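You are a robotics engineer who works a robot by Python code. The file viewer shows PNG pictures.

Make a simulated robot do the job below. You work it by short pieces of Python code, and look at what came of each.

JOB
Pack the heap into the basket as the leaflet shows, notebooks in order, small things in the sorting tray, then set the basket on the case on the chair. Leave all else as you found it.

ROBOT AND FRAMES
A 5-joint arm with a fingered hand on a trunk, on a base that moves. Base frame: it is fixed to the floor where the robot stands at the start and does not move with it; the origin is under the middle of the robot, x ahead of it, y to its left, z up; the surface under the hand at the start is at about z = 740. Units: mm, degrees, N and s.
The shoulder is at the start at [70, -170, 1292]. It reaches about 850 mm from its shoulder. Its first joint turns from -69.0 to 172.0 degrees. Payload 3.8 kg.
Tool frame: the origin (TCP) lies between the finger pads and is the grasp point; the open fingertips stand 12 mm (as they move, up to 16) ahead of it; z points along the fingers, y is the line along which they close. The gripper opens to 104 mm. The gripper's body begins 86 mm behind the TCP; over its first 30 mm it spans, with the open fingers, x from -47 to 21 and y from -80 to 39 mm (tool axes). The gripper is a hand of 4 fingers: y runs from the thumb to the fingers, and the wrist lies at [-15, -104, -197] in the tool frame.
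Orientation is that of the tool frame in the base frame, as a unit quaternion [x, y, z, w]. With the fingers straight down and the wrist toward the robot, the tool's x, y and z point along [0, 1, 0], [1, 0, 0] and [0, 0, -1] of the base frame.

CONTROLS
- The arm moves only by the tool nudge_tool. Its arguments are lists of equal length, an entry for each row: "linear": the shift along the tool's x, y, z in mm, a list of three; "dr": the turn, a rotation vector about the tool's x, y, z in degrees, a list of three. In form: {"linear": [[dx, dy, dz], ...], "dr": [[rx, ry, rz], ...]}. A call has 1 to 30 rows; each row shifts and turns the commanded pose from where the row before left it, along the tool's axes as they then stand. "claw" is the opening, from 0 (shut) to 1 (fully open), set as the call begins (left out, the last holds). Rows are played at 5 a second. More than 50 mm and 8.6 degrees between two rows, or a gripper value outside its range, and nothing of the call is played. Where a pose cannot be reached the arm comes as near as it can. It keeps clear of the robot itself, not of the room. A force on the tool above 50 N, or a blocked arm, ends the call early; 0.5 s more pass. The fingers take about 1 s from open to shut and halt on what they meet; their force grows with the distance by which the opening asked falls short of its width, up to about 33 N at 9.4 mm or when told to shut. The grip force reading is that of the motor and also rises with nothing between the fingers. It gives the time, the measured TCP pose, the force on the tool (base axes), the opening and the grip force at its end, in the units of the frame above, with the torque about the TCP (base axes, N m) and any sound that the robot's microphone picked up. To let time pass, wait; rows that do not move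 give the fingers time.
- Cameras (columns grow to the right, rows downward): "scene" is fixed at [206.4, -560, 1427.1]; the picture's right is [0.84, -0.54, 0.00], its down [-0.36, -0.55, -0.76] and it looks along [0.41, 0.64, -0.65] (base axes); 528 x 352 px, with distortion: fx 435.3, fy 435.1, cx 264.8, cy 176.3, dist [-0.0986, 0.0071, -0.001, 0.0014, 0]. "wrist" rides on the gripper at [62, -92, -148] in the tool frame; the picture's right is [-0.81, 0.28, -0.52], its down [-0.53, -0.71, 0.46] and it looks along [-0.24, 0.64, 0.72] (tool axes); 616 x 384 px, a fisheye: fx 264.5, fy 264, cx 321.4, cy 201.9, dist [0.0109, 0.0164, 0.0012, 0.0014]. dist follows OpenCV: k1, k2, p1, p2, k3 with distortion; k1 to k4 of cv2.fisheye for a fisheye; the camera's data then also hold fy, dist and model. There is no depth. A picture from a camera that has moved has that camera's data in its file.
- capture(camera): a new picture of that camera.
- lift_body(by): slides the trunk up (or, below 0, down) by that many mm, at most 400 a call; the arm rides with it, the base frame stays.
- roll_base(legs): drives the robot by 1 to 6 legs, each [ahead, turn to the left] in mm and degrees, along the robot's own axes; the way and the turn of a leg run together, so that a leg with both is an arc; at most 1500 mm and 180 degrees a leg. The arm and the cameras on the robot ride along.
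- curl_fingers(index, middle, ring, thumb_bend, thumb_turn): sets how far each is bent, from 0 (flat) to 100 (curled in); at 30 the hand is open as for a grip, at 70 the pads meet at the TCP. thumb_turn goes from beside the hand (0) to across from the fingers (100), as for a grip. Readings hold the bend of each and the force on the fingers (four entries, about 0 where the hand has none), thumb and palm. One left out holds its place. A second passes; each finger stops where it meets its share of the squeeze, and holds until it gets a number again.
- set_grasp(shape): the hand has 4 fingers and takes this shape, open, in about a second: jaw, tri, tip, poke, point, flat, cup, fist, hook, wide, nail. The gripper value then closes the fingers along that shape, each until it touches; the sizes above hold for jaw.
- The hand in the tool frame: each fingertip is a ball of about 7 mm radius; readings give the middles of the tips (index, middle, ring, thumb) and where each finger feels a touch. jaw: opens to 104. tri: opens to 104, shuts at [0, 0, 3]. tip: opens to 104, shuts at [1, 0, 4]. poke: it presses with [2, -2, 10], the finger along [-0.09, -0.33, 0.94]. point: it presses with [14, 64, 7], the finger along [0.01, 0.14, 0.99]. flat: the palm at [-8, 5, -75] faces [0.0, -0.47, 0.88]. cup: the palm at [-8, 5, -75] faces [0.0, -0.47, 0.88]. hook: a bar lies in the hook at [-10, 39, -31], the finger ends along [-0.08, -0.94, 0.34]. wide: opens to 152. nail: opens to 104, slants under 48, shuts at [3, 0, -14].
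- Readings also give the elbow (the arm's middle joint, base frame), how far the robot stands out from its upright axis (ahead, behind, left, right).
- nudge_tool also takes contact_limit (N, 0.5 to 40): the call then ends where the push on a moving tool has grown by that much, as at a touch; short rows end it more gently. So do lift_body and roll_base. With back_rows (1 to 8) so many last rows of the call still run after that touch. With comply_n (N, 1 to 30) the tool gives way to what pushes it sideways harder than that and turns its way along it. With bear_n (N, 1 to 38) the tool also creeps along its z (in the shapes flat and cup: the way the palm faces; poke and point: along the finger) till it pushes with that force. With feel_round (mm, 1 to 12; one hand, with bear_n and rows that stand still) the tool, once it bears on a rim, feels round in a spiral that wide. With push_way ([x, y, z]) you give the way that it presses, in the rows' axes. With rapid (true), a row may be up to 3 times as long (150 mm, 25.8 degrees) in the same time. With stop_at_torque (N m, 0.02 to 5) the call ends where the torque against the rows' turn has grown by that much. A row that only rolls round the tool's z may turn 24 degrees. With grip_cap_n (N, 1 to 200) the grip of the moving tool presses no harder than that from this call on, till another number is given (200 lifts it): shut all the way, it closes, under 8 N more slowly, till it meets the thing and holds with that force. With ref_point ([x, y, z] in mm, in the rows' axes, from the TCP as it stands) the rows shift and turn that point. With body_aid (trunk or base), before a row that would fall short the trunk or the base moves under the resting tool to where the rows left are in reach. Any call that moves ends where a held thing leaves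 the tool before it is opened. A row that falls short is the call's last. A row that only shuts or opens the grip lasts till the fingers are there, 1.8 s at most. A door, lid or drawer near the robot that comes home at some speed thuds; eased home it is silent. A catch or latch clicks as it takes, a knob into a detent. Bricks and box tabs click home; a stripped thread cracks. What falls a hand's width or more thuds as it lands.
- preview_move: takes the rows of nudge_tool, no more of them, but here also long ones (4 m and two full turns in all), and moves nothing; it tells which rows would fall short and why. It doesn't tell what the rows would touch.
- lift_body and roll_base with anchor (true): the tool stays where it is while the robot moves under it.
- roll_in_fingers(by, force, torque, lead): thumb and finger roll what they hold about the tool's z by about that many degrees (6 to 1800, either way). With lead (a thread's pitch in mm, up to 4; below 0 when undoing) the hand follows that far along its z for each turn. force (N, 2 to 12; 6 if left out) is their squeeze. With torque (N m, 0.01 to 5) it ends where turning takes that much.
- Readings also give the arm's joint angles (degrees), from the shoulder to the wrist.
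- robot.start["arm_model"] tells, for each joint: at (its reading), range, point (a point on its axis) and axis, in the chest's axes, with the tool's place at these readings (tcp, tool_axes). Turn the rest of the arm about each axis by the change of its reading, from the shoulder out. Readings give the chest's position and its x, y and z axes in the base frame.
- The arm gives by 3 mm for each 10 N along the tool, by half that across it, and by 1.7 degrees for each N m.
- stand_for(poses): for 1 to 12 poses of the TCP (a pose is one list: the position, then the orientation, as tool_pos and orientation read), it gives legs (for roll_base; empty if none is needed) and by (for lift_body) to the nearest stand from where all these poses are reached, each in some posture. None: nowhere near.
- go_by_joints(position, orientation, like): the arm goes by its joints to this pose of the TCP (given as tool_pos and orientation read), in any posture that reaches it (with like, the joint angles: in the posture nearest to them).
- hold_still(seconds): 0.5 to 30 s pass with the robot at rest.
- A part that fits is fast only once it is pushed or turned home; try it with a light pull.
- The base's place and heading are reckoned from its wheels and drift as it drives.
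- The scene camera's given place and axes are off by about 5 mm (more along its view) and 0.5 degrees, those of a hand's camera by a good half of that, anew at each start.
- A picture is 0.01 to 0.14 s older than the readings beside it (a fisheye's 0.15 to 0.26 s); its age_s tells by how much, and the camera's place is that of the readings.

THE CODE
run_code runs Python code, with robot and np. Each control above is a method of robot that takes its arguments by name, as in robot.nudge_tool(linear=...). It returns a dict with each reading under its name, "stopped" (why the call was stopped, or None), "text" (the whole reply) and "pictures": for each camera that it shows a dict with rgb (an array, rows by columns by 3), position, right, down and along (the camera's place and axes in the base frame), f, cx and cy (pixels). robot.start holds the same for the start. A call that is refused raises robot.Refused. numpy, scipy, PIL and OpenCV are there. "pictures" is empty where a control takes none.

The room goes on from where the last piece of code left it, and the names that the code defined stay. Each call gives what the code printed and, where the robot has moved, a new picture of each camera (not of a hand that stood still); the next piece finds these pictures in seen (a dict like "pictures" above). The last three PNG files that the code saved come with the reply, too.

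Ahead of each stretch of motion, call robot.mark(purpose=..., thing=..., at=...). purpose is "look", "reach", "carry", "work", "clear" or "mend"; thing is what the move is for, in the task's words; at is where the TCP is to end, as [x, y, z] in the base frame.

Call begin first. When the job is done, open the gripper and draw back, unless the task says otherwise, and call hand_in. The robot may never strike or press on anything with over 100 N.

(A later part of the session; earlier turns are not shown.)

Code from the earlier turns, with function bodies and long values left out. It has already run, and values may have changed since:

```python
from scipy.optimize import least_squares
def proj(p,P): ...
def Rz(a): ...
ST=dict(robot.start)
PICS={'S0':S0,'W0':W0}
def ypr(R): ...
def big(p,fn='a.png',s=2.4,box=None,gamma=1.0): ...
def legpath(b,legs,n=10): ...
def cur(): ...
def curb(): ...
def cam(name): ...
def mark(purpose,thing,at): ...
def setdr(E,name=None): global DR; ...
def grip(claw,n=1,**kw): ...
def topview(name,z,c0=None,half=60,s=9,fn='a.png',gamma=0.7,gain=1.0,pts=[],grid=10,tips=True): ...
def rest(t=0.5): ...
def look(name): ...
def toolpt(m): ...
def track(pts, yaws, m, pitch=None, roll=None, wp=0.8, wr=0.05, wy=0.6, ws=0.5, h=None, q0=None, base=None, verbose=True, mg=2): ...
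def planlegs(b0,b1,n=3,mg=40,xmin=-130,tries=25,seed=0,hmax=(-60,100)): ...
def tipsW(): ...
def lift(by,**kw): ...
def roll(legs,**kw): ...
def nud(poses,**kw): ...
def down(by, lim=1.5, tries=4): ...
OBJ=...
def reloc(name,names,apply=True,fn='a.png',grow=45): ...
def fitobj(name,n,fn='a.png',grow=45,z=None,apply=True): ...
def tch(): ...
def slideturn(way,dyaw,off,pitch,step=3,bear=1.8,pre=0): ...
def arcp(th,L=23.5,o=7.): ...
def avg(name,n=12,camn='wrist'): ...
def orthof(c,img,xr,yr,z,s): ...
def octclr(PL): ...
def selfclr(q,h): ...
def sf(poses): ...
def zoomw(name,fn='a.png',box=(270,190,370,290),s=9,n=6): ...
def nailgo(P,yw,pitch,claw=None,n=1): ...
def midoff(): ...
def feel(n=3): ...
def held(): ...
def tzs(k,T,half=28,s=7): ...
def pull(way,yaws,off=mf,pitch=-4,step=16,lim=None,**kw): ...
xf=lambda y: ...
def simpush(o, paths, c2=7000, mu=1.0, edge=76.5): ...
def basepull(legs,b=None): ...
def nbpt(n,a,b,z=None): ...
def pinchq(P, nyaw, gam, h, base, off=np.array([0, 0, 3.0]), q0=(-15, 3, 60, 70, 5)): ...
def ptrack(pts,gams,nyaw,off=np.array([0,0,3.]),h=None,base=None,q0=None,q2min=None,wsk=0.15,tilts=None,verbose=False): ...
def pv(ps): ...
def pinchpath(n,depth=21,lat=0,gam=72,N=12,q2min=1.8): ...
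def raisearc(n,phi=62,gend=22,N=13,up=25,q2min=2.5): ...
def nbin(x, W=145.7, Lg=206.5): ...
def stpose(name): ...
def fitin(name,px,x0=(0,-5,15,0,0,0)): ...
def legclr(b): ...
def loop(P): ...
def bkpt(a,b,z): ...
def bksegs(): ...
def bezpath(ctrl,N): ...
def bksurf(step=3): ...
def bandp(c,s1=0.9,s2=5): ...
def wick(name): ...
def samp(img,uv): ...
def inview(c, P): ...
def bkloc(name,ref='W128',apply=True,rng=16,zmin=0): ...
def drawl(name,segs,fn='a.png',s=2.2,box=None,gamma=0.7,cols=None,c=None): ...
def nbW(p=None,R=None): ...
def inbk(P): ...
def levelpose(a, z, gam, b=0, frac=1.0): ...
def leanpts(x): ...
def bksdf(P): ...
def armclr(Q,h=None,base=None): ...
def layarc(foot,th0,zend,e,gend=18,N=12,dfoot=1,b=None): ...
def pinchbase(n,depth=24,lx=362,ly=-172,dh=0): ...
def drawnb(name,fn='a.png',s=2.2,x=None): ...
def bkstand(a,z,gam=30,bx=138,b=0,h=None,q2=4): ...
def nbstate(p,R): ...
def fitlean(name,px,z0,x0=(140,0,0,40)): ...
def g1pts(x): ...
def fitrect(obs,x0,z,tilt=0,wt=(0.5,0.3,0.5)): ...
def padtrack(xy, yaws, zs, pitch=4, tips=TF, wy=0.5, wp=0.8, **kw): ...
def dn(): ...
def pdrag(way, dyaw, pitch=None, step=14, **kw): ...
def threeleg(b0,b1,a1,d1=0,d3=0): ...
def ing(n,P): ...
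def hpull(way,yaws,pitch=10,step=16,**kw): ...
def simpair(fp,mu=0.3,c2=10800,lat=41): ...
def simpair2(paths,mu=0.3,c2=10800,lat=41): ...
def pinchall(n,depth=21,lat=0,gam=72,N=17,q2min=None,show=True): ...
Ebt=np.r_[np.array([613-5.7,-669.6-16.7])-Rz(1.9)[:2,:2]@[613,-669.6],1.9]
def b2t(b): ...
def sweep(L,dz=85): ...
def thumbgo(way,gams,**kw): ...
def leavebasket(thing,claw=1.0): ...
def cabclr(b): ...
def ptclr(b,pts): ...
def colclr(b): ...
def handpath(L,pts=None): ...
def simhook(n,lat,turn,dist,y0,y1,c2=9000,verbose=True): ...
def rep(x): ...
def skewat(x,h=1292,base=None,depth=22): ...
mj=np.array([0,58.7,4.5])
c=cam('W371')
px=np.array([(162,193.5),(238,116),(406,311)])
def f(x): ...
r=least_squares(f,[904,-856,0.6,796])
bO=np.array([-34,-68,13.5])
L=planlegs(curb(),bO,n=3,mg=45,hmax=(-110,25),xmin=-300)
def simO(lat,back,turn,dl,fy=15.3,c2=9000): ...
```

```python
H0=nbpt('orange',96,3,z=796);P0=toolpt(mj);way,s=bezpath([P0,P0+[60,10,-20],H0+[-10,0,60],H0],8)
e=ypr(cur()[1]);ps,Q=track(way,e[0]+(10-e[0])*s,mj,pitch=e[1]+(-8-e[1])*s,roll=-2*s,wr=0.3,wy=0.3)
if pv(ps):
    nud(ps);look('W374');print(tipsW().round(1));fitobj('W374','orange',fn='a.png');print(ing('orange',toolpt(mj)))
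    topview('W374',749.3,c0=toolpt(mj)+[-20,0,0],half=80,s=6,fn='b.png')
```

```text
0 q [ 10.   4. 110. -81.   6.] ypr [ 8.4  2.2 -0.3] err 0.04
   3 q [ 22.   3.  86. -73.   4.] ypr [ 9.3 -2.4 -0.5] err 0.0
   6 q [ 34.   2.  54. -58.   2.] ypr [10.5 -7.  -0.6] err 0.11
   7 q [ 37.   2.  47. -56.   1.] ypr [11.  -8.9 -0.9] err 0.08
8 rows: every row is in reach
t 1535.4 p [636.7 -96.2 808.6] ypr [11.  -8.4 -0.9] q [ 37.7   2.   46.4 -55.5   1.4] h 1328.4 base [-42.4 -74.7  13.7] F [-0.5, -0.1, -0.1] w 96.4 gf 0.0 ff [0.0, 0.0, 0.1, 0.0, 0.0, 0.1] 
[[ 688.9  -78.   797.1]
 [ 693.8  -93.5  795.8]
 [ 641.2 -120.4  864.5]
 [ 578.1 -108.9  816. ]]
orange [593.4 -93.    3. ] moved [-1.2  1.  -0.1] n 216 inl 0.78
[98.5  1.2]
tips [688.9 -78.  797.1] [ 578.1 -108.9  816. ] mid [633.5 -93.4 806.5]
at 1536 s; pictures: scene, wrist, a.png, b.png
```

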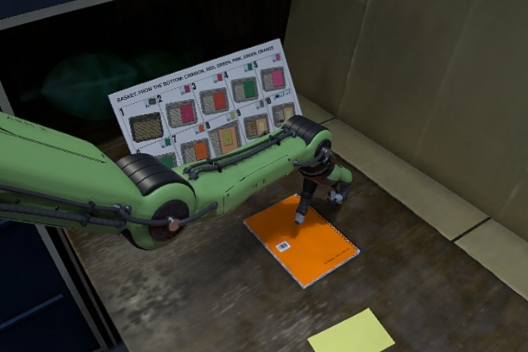

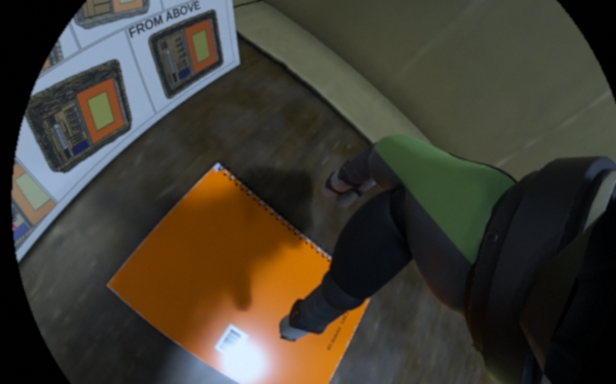

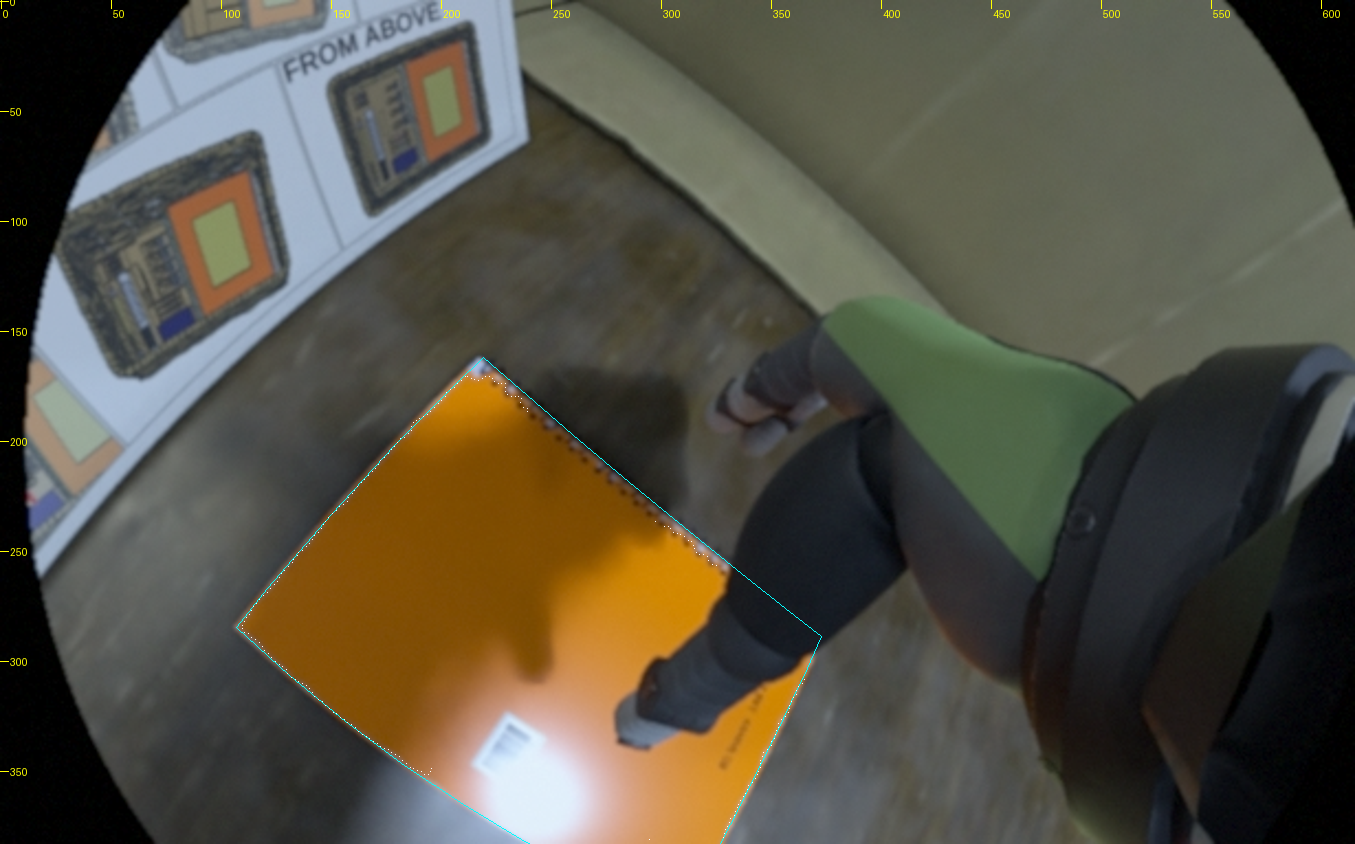

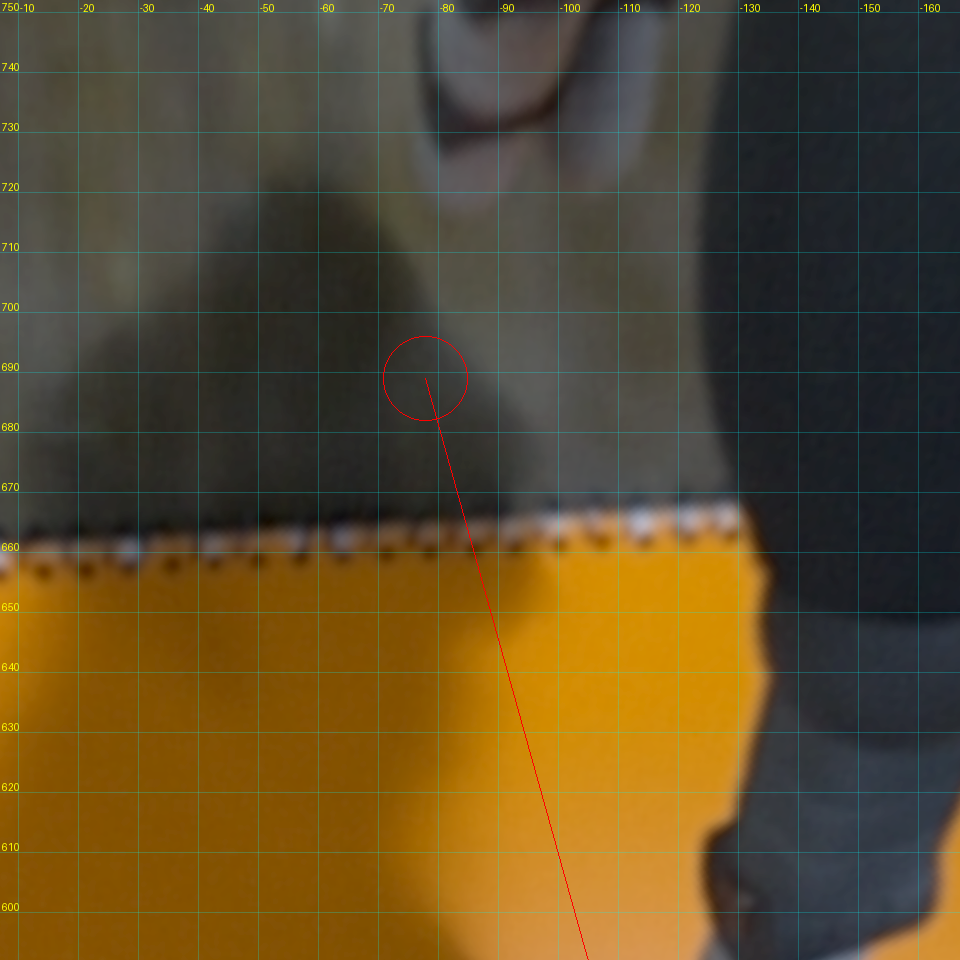

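```python
lift(-38);rest();t=down(748.0-tipsW()[1][2]);rest();print(t,tipsW().round(1),ST['finger forces'],ing('orange',toolpt(mj)))
```

```text
t 1539.3 p [635.5 -96.8 771.2] ypr [11.  -8.5 -1. ] q [ 37.7   2.1  46.4 -55.7   1.4] h 1290.8 base [-42.3 -74.8  13.7] F [0.2, -0.1, 0.2] w 96.4 gf 0.0 ff [0.0, 0.1, 0.0, 0.0, 0.0, 0.0] 
t 1541.8 p [636.2 -96.5 760.6] ypr [11.  -8.5 -1.1] q [ 37.6   2.1  46.6 -55.7   1.4] h 1280.8 base [-43.1 -75.   13.7] F [-0.9, -0.5, 0.8] w 97.0 gf 0.0 ff [0.0, 1.0, 0.0, 0.0, 0.1, 0.0] STOP the force on the tool changed by as much as was asked; the commanded pose is now the measured one
    ['touch: [-, [-6.2, 60.8, 10.8], -, -]']
True [[ 689.3  -76.6  749. ]
 [ 694.6  -94.1  746.6]
 [ 641.4 -119.1  816.3]
 [ 578.4 -107.6  767.6]] [0.0, 1.1, 0.1, 0.0, 0.1, 0.0] [99.   2.5]
at 1543 s; pictures: scene, wrist
```

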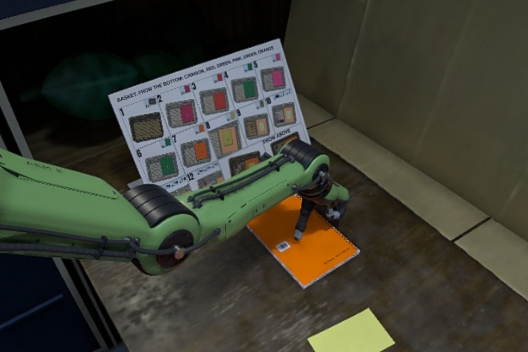

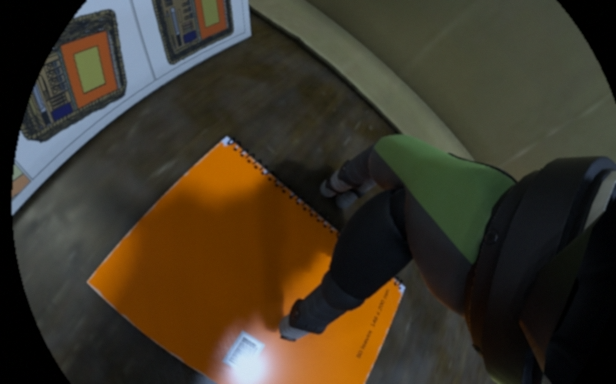

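```python
mark('work','orange notebook',[250,-160,761]);T0=tipsW()[:2,:2];b0=curb()
r=roll([[-192,3.5]],contact_limit=8);look('W375');T1=tipsW()[:2,:2]
x=simpush(OBJ['orange'],np.array([T0+(T1-T0)*t for t in np.linspace(0,1,60)]),c2=9000,mu=0.3,edge=80);print(x);OBJ['orange'][:3]=list(x)
fitobj('W375','orange');print(ing('orange',tipsW()[0]),ing('orange',tipsW()[1]),tipsW().round(1),ST['finger forces'])
```

```text
t 1547.9 p [ 446.3 -106.1  761.1] ypr [14.6 -8.6 -1. ] q [ 37.7   2.1  46.5 -55.7   1.4] h 1280.3 base [-232.5 -126.4   17.1] F [0.3, 0.5, 0.3] w 94.8 gf 0.1 ff [0.0, 1.0, 0.0, 0.0, 0.0, 0.0] 
    ['touch: [-, [-7.2, 58.2, 8.9], -, -]']
[ 425.8 -113.4   15. ]
orange [ 424.2 -122.6   18.4] moved [-1.5 -9.2  3.4] n 278 inl 0.8
[85.2 13.5] [83.7 -4.3] [[ 500.8  -82.9  748.7]
 [ 505.  -100.2  748.1]
 [ 454.  -128.8  817.2]
 [ 390.2 -121.2  768.6]] [0.0, 0.9, 0.0, 0.1, 0.1, 0.1]
at 1549 s; pictures: scene, wrist, a.png
```

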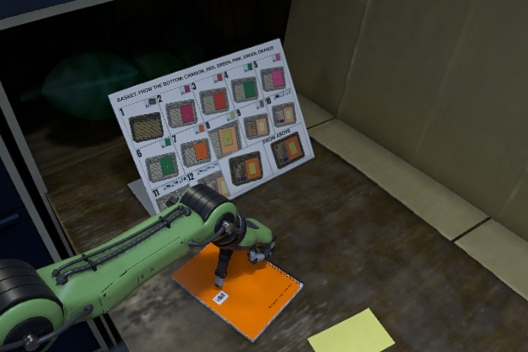

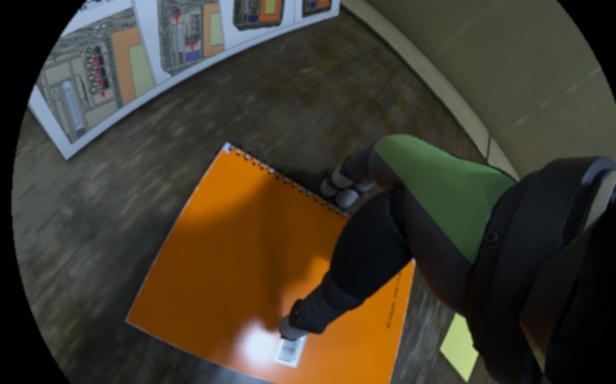

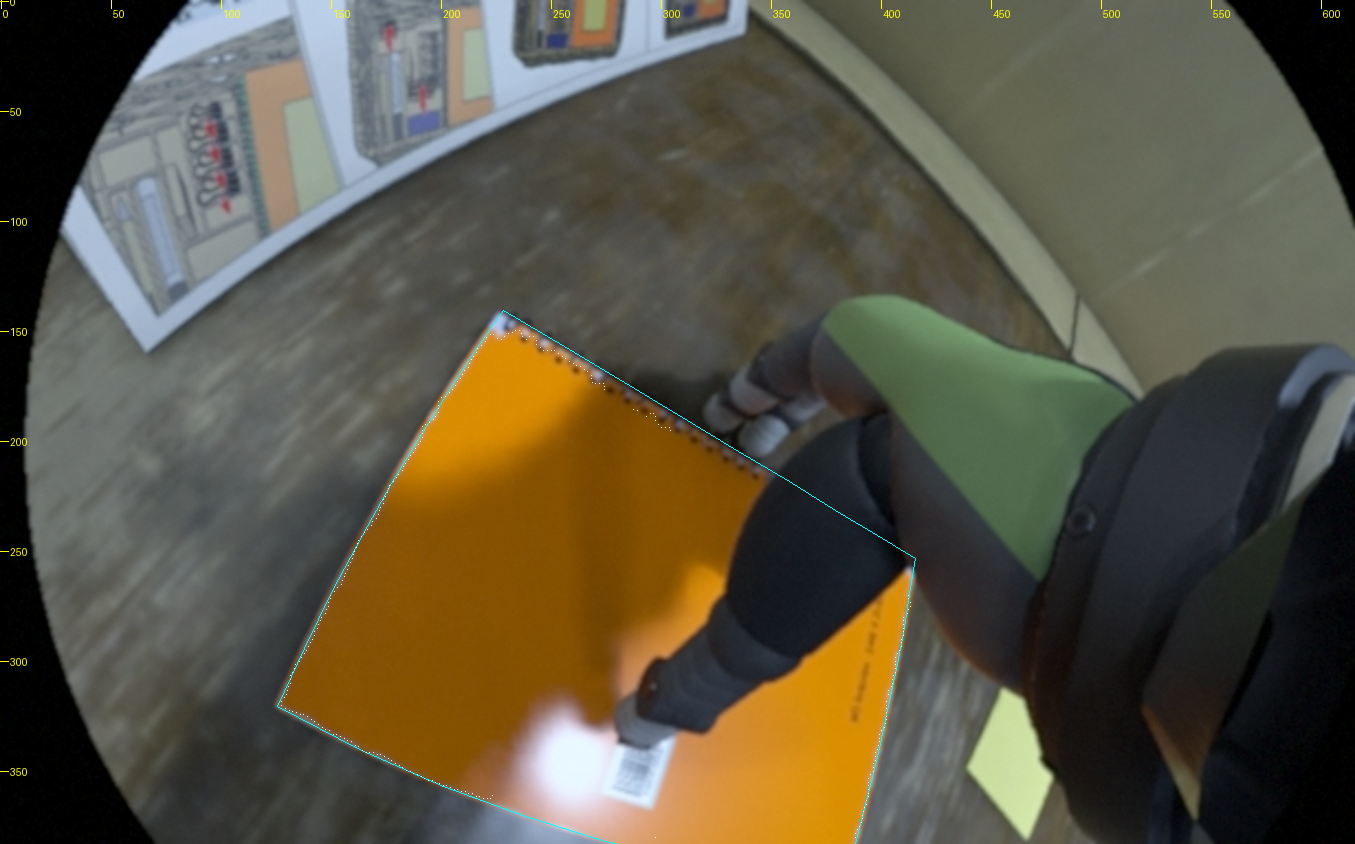

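```python
def pullsim(n,d,dist,dy=0,edge=84):
    m=toolpt(mj);u=np.array([np.cos(np.radians(d)),np.sin(np.radians(d)),0]);T=tipsW()[:2,:2]
    return simpush(OBJ[n],np.array([m[:2]+u[:2]*dist*t+(T-m[:2])@Rz(dy*t)[:2,:2].T for t in np.linspace(0,1,60)]),c2=9000,mu=0.3,edge=edge),m+u*dist
for d in (196,198,200): x,_=pullsim('orange',d,200);print(d,*rep(x),*skewat(x,h=1295))
x,P=pullsim('orange',198,140);e=ypr(cur()[1])
hpull([P],[e[0]-0.5],pitch=-8.3,step=20)
look('W376');OBJ['orange'][:3]=list(x);fitobj('W376','orange');print(ing('orange',tipsW()[0]),ing('orange',tipsW()[1]))
c=cam('W376');topview('W376',740.8,c0=[230,-90,0],half=110,s=4.5,fn='b.png',tips=False)
```

```text
196 [ 231.3 -176.2   17.1] inside 19 pinch beyond 31 local [ 377. -184.] 2.2 [-13.   4.  47.  75.   4.]
198 [ 232.5 -178.8   13.9] inside 20 pinch beyond 30 local [ 378. -184.] 5.4 [-13.   4.  47.  75.   4.]
200 [ 234.7 -185.4   13.8] inside 22 pinch beyond 29 local [ 378. -191.] 6.0 [-13.   5.  47.  76.   5.]
end [13.9 -8.2 -1.7] [  9.   3.  91. -71.   3.]
8 rows: every row is in reach
t 1552.9 p [ 312.3 -151.6  760.1] ypr [14. -8. -2.] q [  9.2   3.1  90.9 -71.2   2.6] h 1280.5 base [-231.9 -126.9   17.1] F [1.1, -0.8, 1.9] w 94.8 gf 0.0 ff [0.0, 1.7, 0.0, 0.0, 0.0, 0.1] 
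    ['touch: [-, [-6.6, 57.2, 9.9], -, -]']
[[366.7, -129.4, 747.4], [370.5, -145.9, 746.7], [318.9, -174.2, 815.9]] [0.2, 0.8, 0.0, 0.0, 0.0, 0.0] ['mean force: [0.39, -0.07, 1.37]'] [None, [2.0, -3.0, 4.0], None, None]
orange [ 289.8 -160.7   15.2] moved [-0.2  1.6 -0.4] n 287 inl 0.71
[81.4 11.4] [80.7 -5.5]
at 1554 s; pictures: scene, wrist, a.png, b.png
```

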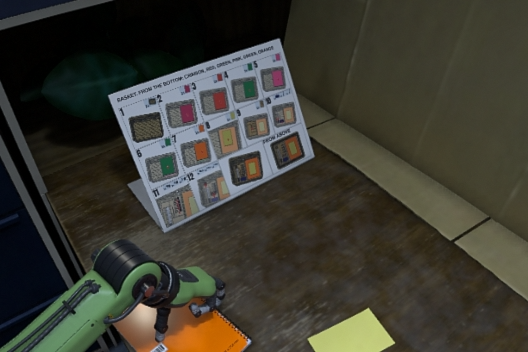

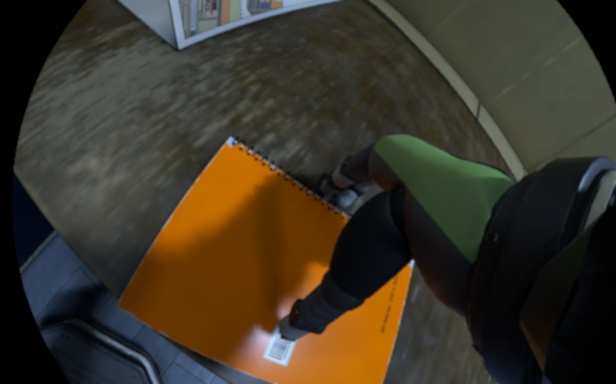

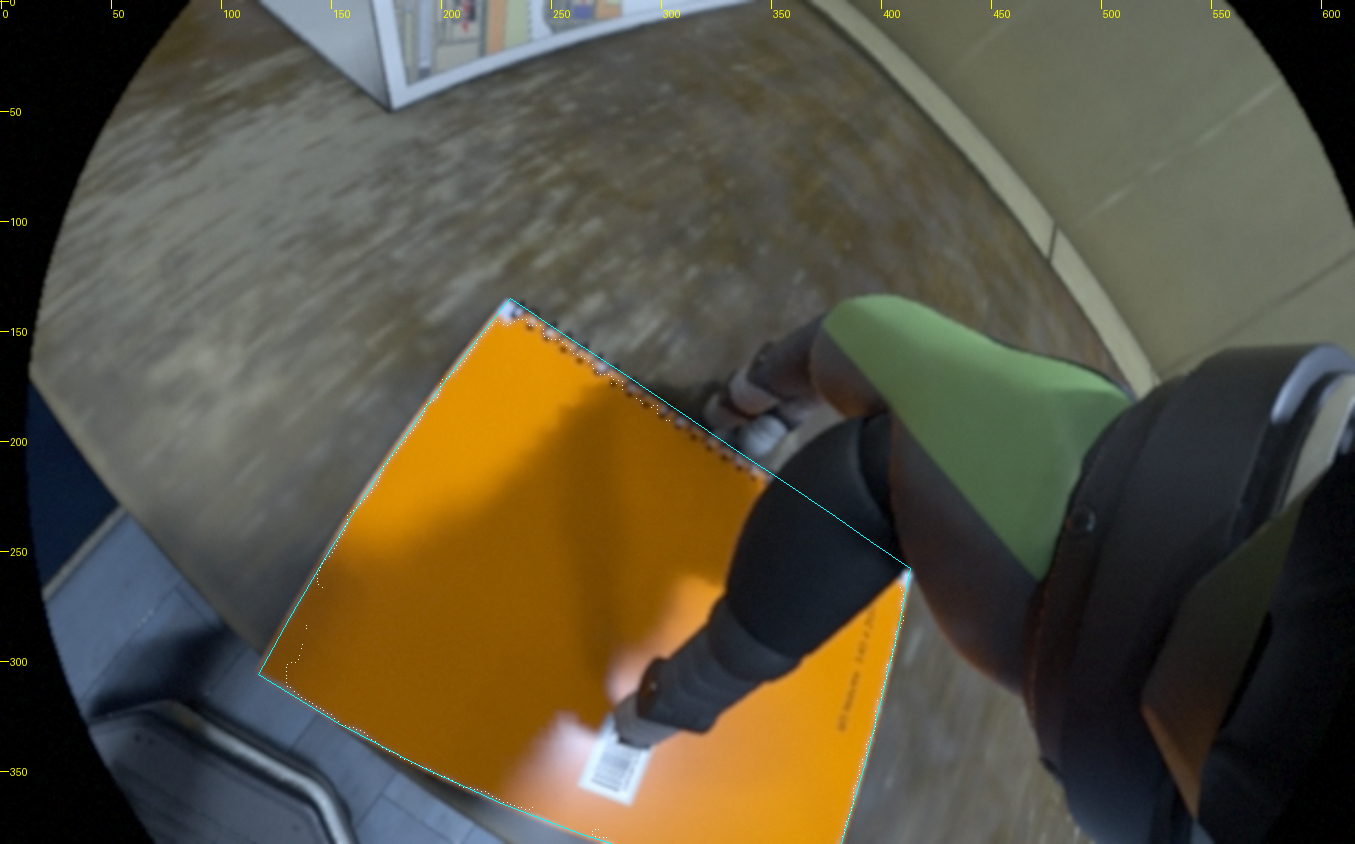

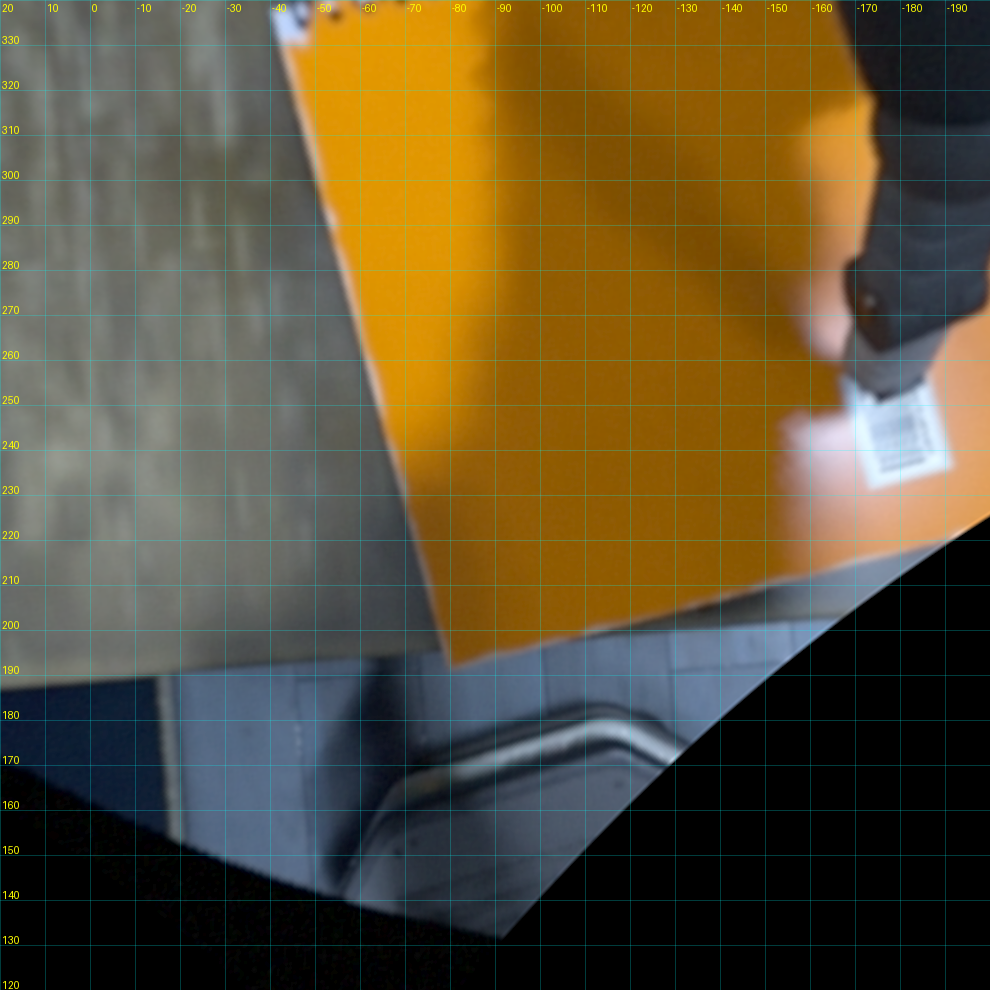

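```python
x,P=pullsim('orange',195.5,62,dy=3.5,edge=81);print(*rep(x),*skewat(x,h=1296));e=ypr(cur()[1])
hpull([P+[0,0,0.3]],[e[0]+3.5],pitch=-8.2,step=15)
look('W377');OBJ['orange'][:3]=list(x);x=fitobj('W377','orange');print(ing('orange',tipsW()[0]),ing('orange',tipsW()[1]),*rep(x),*skewat(x,h=1296))
```

```text
[ 230.4 -178.5   16.2] inside 18 pinch beyond 32 local [ 376. -184.] 3.1 [-13.   4.  47.  76.   4.]
end [17.7 -8.2 -4. ] [ -1.   3. 103. -73.  -1.]
6 rows: every row is in reach
t 1558.0 p [ 253.4 -169.2  761. ] ypr [17.4 -8.2 -3.8] q [ -1.1   3.3 103.3 -73.5  -0.9] h 1280.5 base [-231.8 -126.9   17.1] F [1.2, 0.1, 0.8] w 95.0 gf 0.0 ff [0.5, 0.1, 0.0, 0.1, 0.1, 0.1] 
    ['touch: [[9.4, 53.6, 6.6], -, -, -]']
[[305.5, -143.6, 750.4], [311.9, -160.4, 749.6], [261.0, -188.7, 818.2]] [0.4, 0.0, 0.0, 0.0, 0.0, 0.0] ['mean force: [0.61, -0.22, 0.17]'] [[-0.0, -5.0, 4.0], None, None, None]
orange [ 225.6 -183.    17.1] moved [-4.8 -4.4  0.9] n 261 inl 0.74
[79.9 12.6] [89.4 -3.8] [ 225.6 -183.    17.1] inside 13 pinch beyond 37 local [ 370. -188.] 2.6 [-14.   5.  47.  76.   5.]
at 1559 s; pictures: scene, wrist, a.png
```

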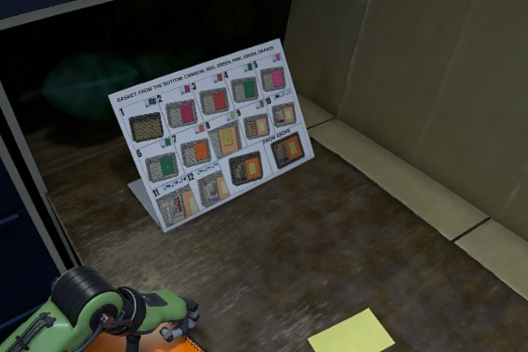

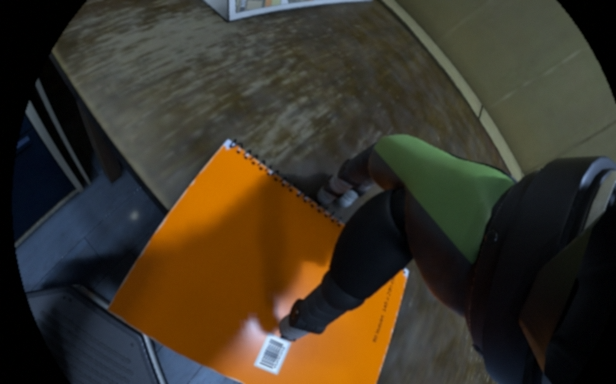

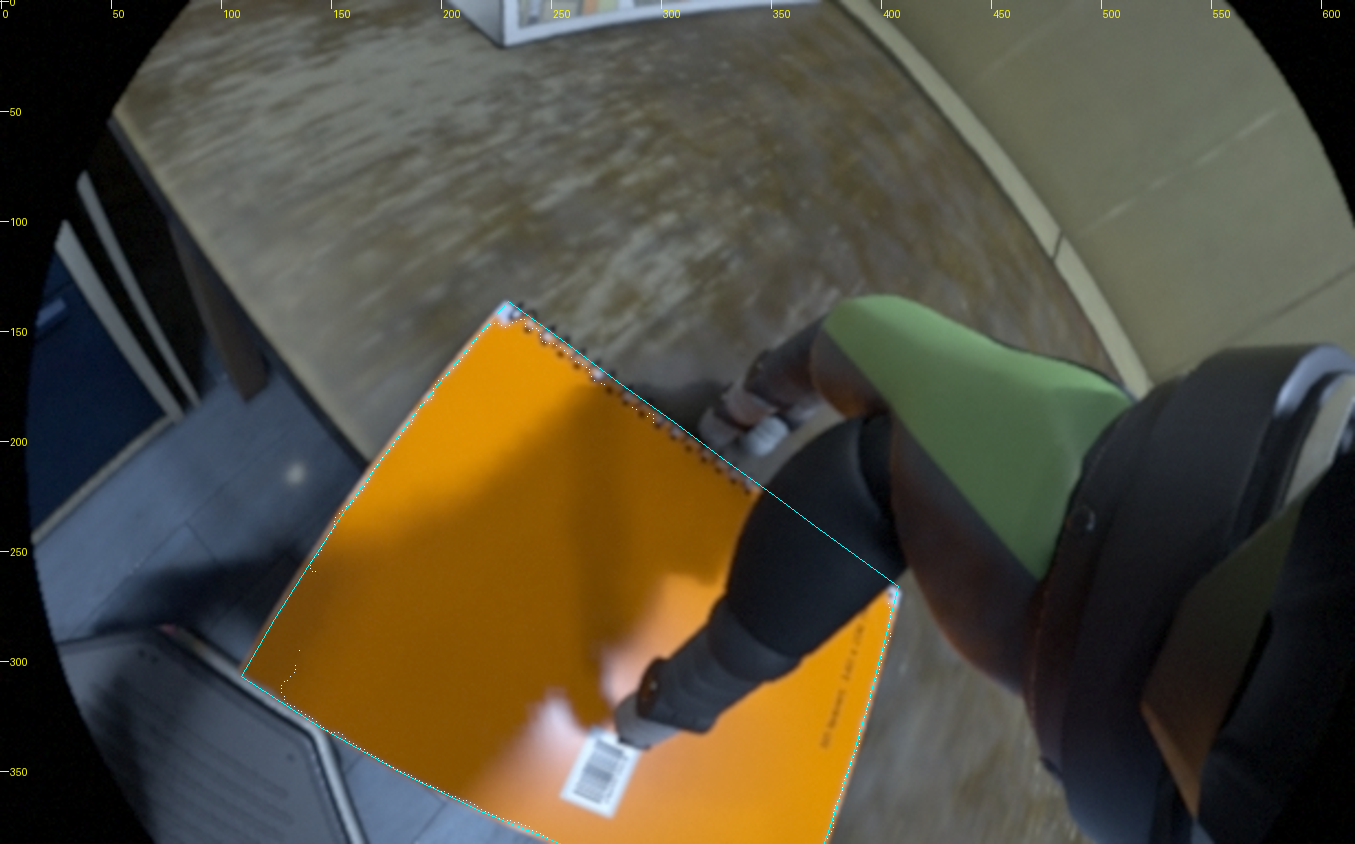

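```python
mark('reach','orange notebook',nbpt('orange',-50,0))
lift(17);look('W378');x=fitobj('W378','orange');ps=pinchall('orange',24)
if pv(ps):
    nud(ps[:13]);nud(ps[13:],claw=0.4);look('W379');print([(ing('orange',t).round(1),round(t[2],1)) for t in tipsW()],ST['finger forces'])
```

```text
t 1560.4 p [ 252.4 -169.8  777.1] ypr [17.4 -8.4 -3.8] q [ -1.2   3.3 103.2 -73.2  -0.9] h 1297.9 base [-231.7 -125.2   17.1] F [-0.7, 1.3, 0.5] w 95.2 gf 0.1 ff [0.0, 0.1, 0.0, 0.0, 0.1, 0.0] 
orange [ 221.3 -183.5   17.1] moved [-4.3 -0.5 -0. ] n 278 inl 0.82
[ -3.4   4.1 105.7 -72.4   7.7] [(42, 41), (41, 68), (157, 26)] tilt -0.3 skew -6.4
[ -7.5   4.7 110.2 -69.8   8.1] [(28, 44), (26, 71), (144, 35)] tilt -0.2 skew -6.2
[-12.8   5.3 114.9 -65.4   8.4] [(10, 47), (6, 74), (127, 46)] tilt -0.2 skew -5.5
[-18.2   6.  118.7 -59.5   8.6] [(-6, 49), (-12, 75), (110, 56)] tilt -0.1 skew -4.5
[-23.6   6.8 121.2 -52.    8.7] [(-20, 49), (-28, 75), (95, 66)] tilt -0.1 skew -3.3
[-28.7   7.8 122.2 -42.7   8.9] [(-32, 47), (-43, 73), (81, 74)] tilt -0.0 skew -1.8
[-33.    8.9 121.3 -31.9   9. ] [(-41, 43), (-54, 67), (69, 80)] tilt -0.0 skew -0.1
[-36.    9.7 118.4 -20.1   8.9] [(-45, 35), (-60, 58), (60, 84)] tilt 0.0 skew 1.6
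[-37.3   9.9 113.7  -8.1   8.6] [(-44, 25), (-62, 46), (55, 84)] tilt 0.0 skew 2.9
[-37.2   9.6 107.8   3.6   8. ] [(-41, 14), (-60, 33), (52, 82)] tilt 0.0 skew 3.6
[-36.1   8.9 101.1  15.1   7.3] [(-37, 2), (-58, 19), (49, 80)] tilt 0.0 skew 4.0
[-34.1   8.   93.5  26.3   6.7] [(-31, -10), (-54, 5), (46, 76)] tilt 0.0 skew 4.0
[-31.1   7.1  85.   37.5   6.1] [(-24, -21), (-48, -8), (44, 72)] tilt -0.0 skew 3.8
[-27.1   6.2  75.3  48.8   5.6] [(-16, -32), (-41, -22), (43, 68)] tilt -0.0 skew 3.5
[-22.    5.4  64.   60.6   5.1] [(-7, -43), (-33, -35), (42, 62)] tilt -0.0 skew 3.2
[-16.8   4.8  52.9  70.9   4.8] [(1, -51), (-26, -45), (42, 58)] tilt -0.0 skew 2.8
[-13.6   4.5  46.1  76.7   4.7] [(5, -55), (-22, -50), (42, 55)] tilt -0.0 skew 2.6
18 rows: every row is in reach
t 1566.0 p [ 159.6 -203.2  771. ] ypr [20.7 54.5  0.3] q [-30.9   7.2  84.2  38.3   6.3] h 1297.9 base [-231.7 -125.2   17.1] F [-0.3, -0.1, -0.3] w 94.7 gf 0.0 ff [0.0, 0.1, 0.0, 0.0, 0.1, 0.0] 
t 1567.3 p [ 171.  -198.9  747. ] ypr [20.3 72.2 -0.6] q [-14.    4.6  46.9  76.4   4.5] h 1297.9 base [-232.2 -125.3   17.1] F [0.0, -0.1, -1.6] w 43.9 gf 0.0 ff [0.0, 0.1, 0.0, 0.0, 0.1, 0.0] 
[(array([-40.7,  10. ]), np.float64(772.0)), (array([-40.2,  -9.3]), np.float64(771.2)), (array([-106.1,  -27. ]), np.float64(757.2)), (array([-58. ,  -0.3]), np.float64(719.0))] [0.0, 0.0, 0.0, 0.1, 0.0, 0.0]
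at 1568 s; pictures: scene, wrist, a.png
```

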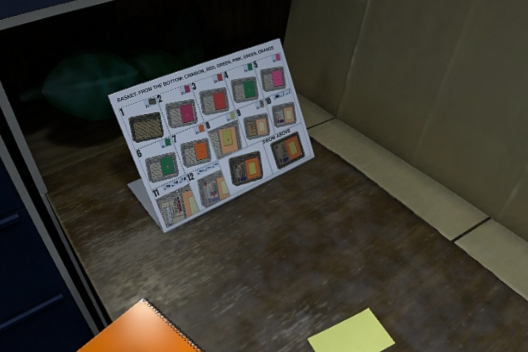

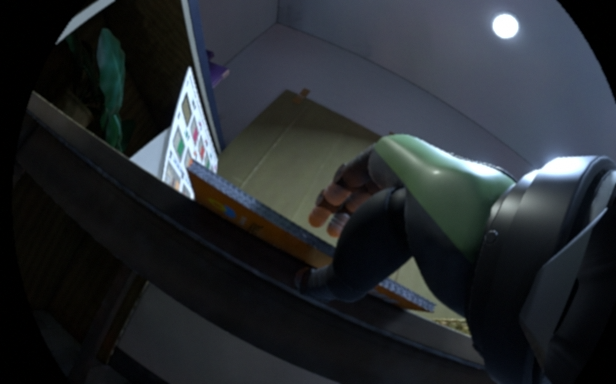

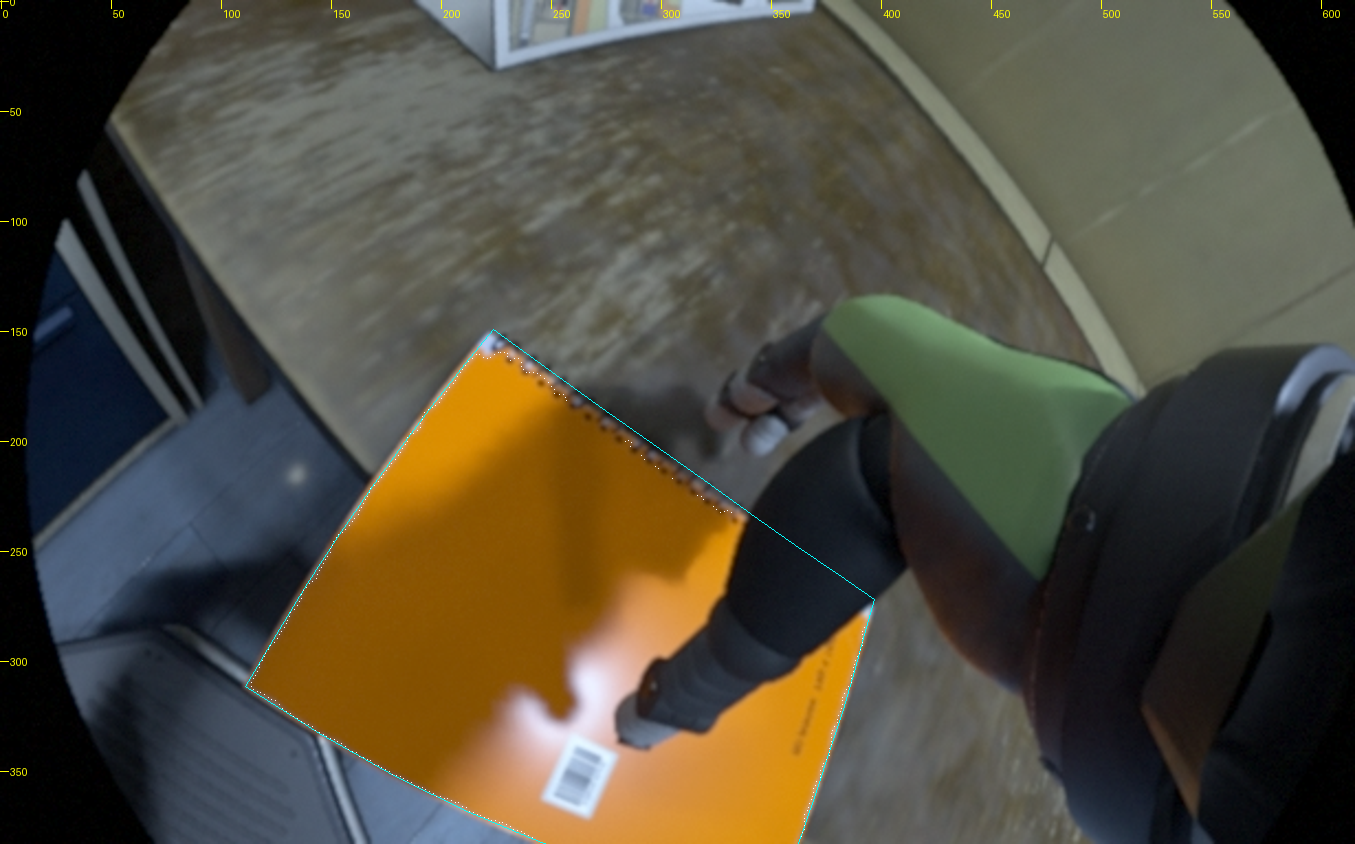

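```python
grip(0,n=4,grip_cap_n=22);print([(ing('orange',t).round(1),round(t[2],1)) for t in tipsW()],ST['finger forces'],ST['touch'])
T=tipsW();ff=ST['finger forces']
ps,Q=raisearc('orange',q2min=2.3,up=28);print(Q[[0,4,8,12]].round(),[ypr(ps[i][1]) for i in (0,4,8,12)])
if min(ff[0],ff[1])>3 and T[0][2]-T[3][2]>14 and abs(ST['force'][0])<5 and pv(ps):
    mark('carry','orange notebook',[880,-862,820]);nud(ps);look('W380');drawnb('W380');print(ST['touch'],[l for l in ST['text'].split('\n') if l.startswith('mean')])
```

```text
t 1570.3 p [ 171.3 -199.2  748.1] ypr [19.9 72.7 -0.4] q [-13.6   4.5  46.1  77.3   4.5] h 1297.9 base [-232.2 -125.6   17.1] F [0.1, -1.0, 2.8] w 0.2 gf 22.7 ff [18.9, 9.1, 0.1, 0.0, 25.5, 0.0] 
    ['mean force: [-0.05, 0.09, 0.7]', 'touch: [[13.5, 1.9, 6.2], [-3.5, 1.5, 8.7], -, [1.3, -8.9, 0.8]]']
[(array([-47.1,  11.9]), np.float64(751.5)), (array([-48. ,  -6.2]), np.float64(753.2)), (array([-112.6,  -28.2]), np.float64(759.9)), (array([-52.9,   1.7]), np.float64(735.9))] [18.9, 9.1, 0.1, 0.0, 25.5, 0.0] [[13.5, 1.9, 6.2], [-3.5, 1.5, 8.7], None, [1.3, -8.9, 0.8]]
[[-15.   5.  50.  74.   5.]
 [-29.   8.  87.  38.   7.]
 [-32.  10. 114.  -6.   9.]
 [-20.   9. 128. -49.   9.]] [array([19.9, 72. , -0.1]), array([21.3, 58.2, -0. ]), array([20.3, 39.2,  0. ]), array([15.2, 22. , -0. ])]
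13 rows: every row is in reach
t 1573.4 p [ 237.  -178.1  883.9] ypr [15.3 21.  -0.3] q [-19.1   7.8 127.5 -50.5   8.3] h 1297.9 base [-231.9 -125.2   17.1] F [-0.2, 0.3, -1.4] w 0.5 gf 22.2 ff [14.4, 10.4, 0.1, 0.0, 22.2, 0.1] 
    ['touch: [[2.4, 2.1, 3.7], [-7.2, 4.0, 3.2], -, [-1.8, -5.3, 2.9]]']
[[8.4, 0.3, 3.9], [-7.8, 3.0, 2.9], None, [0.2, -5.9, 3.7]] ['mean force: [0.1, 0.13, -1.71]']
at 1574 s; pictures: scene, wrist, a.png
```

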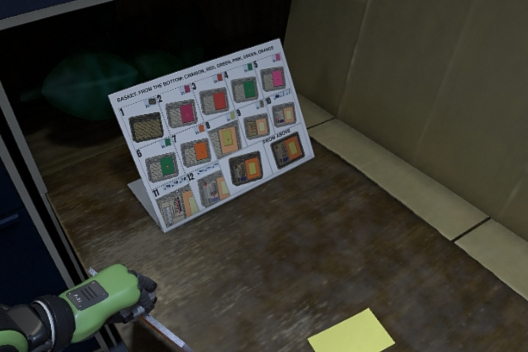

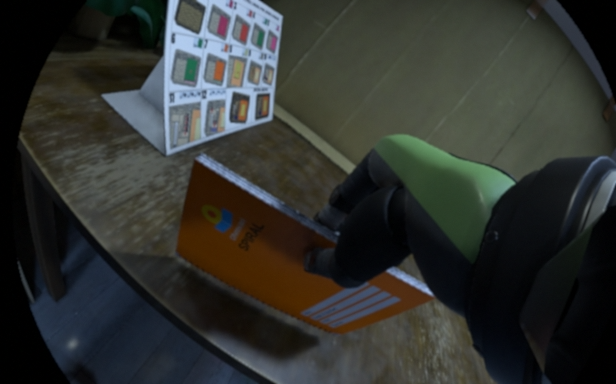

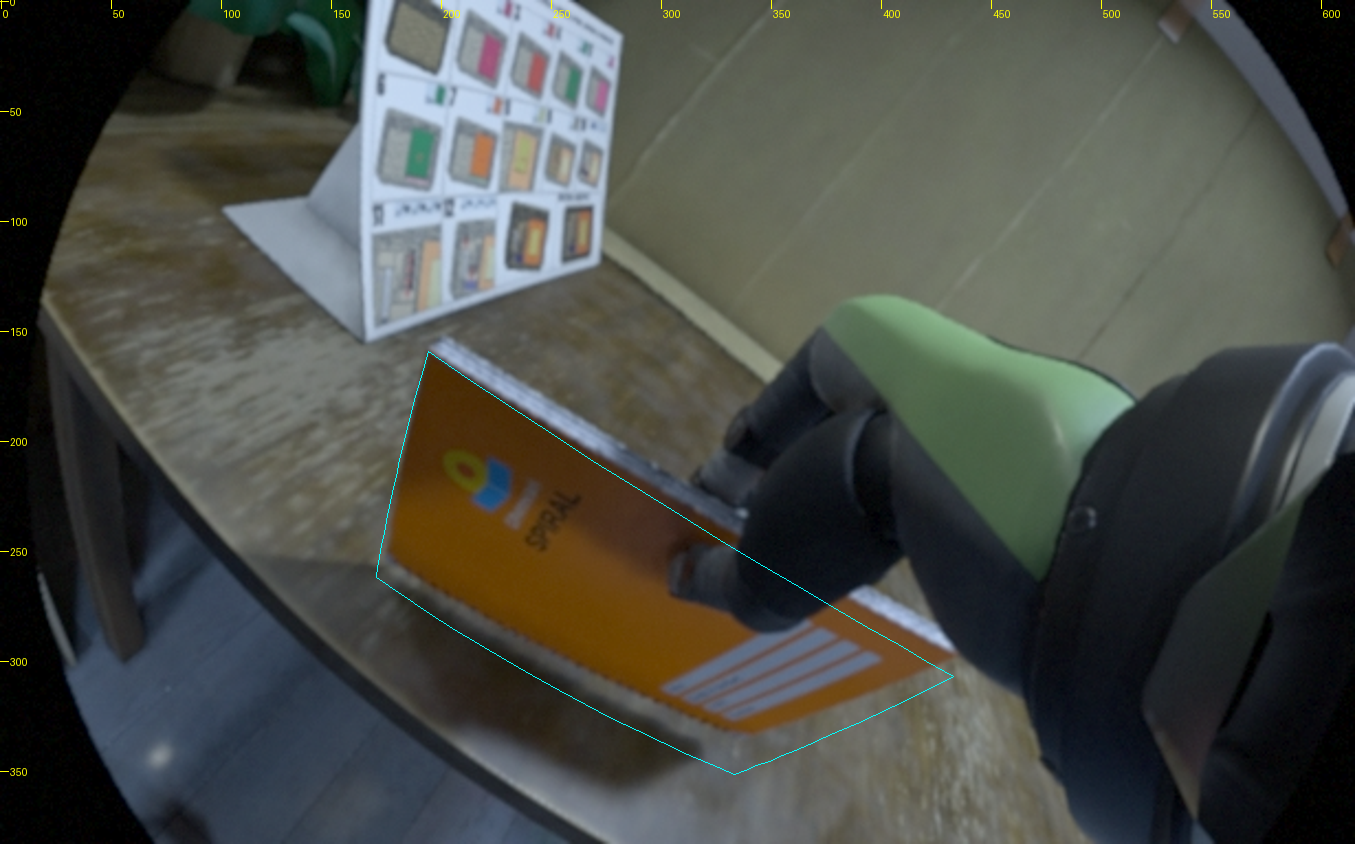

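```python
NI=fitin('W380',[(196,159),(176,251),(340,335),(435,299)]);print(nbW().round())
big(PICS['W374'],'a.png',s=5.5,box=(10,0,250,190),gamma=0.7)
big(PICS['W375'],'b.png',s=5.5,box=(20,0,260,170),gamma=0.7)
```

```text
[-0.2 -2.8 18.7 -2.5  5.4  0.2] [-0.5 -0.3  1.1  0.9 -1.9 -0.5  1.1  0.3  1.1]
[[ 204.  -80.  897.]
 [ 244.  -77.  756.]
 [ 295. -277.  766.]
 [ 255. -280.  906.]]
at 1574 s; pictures: a.png, b.png
```

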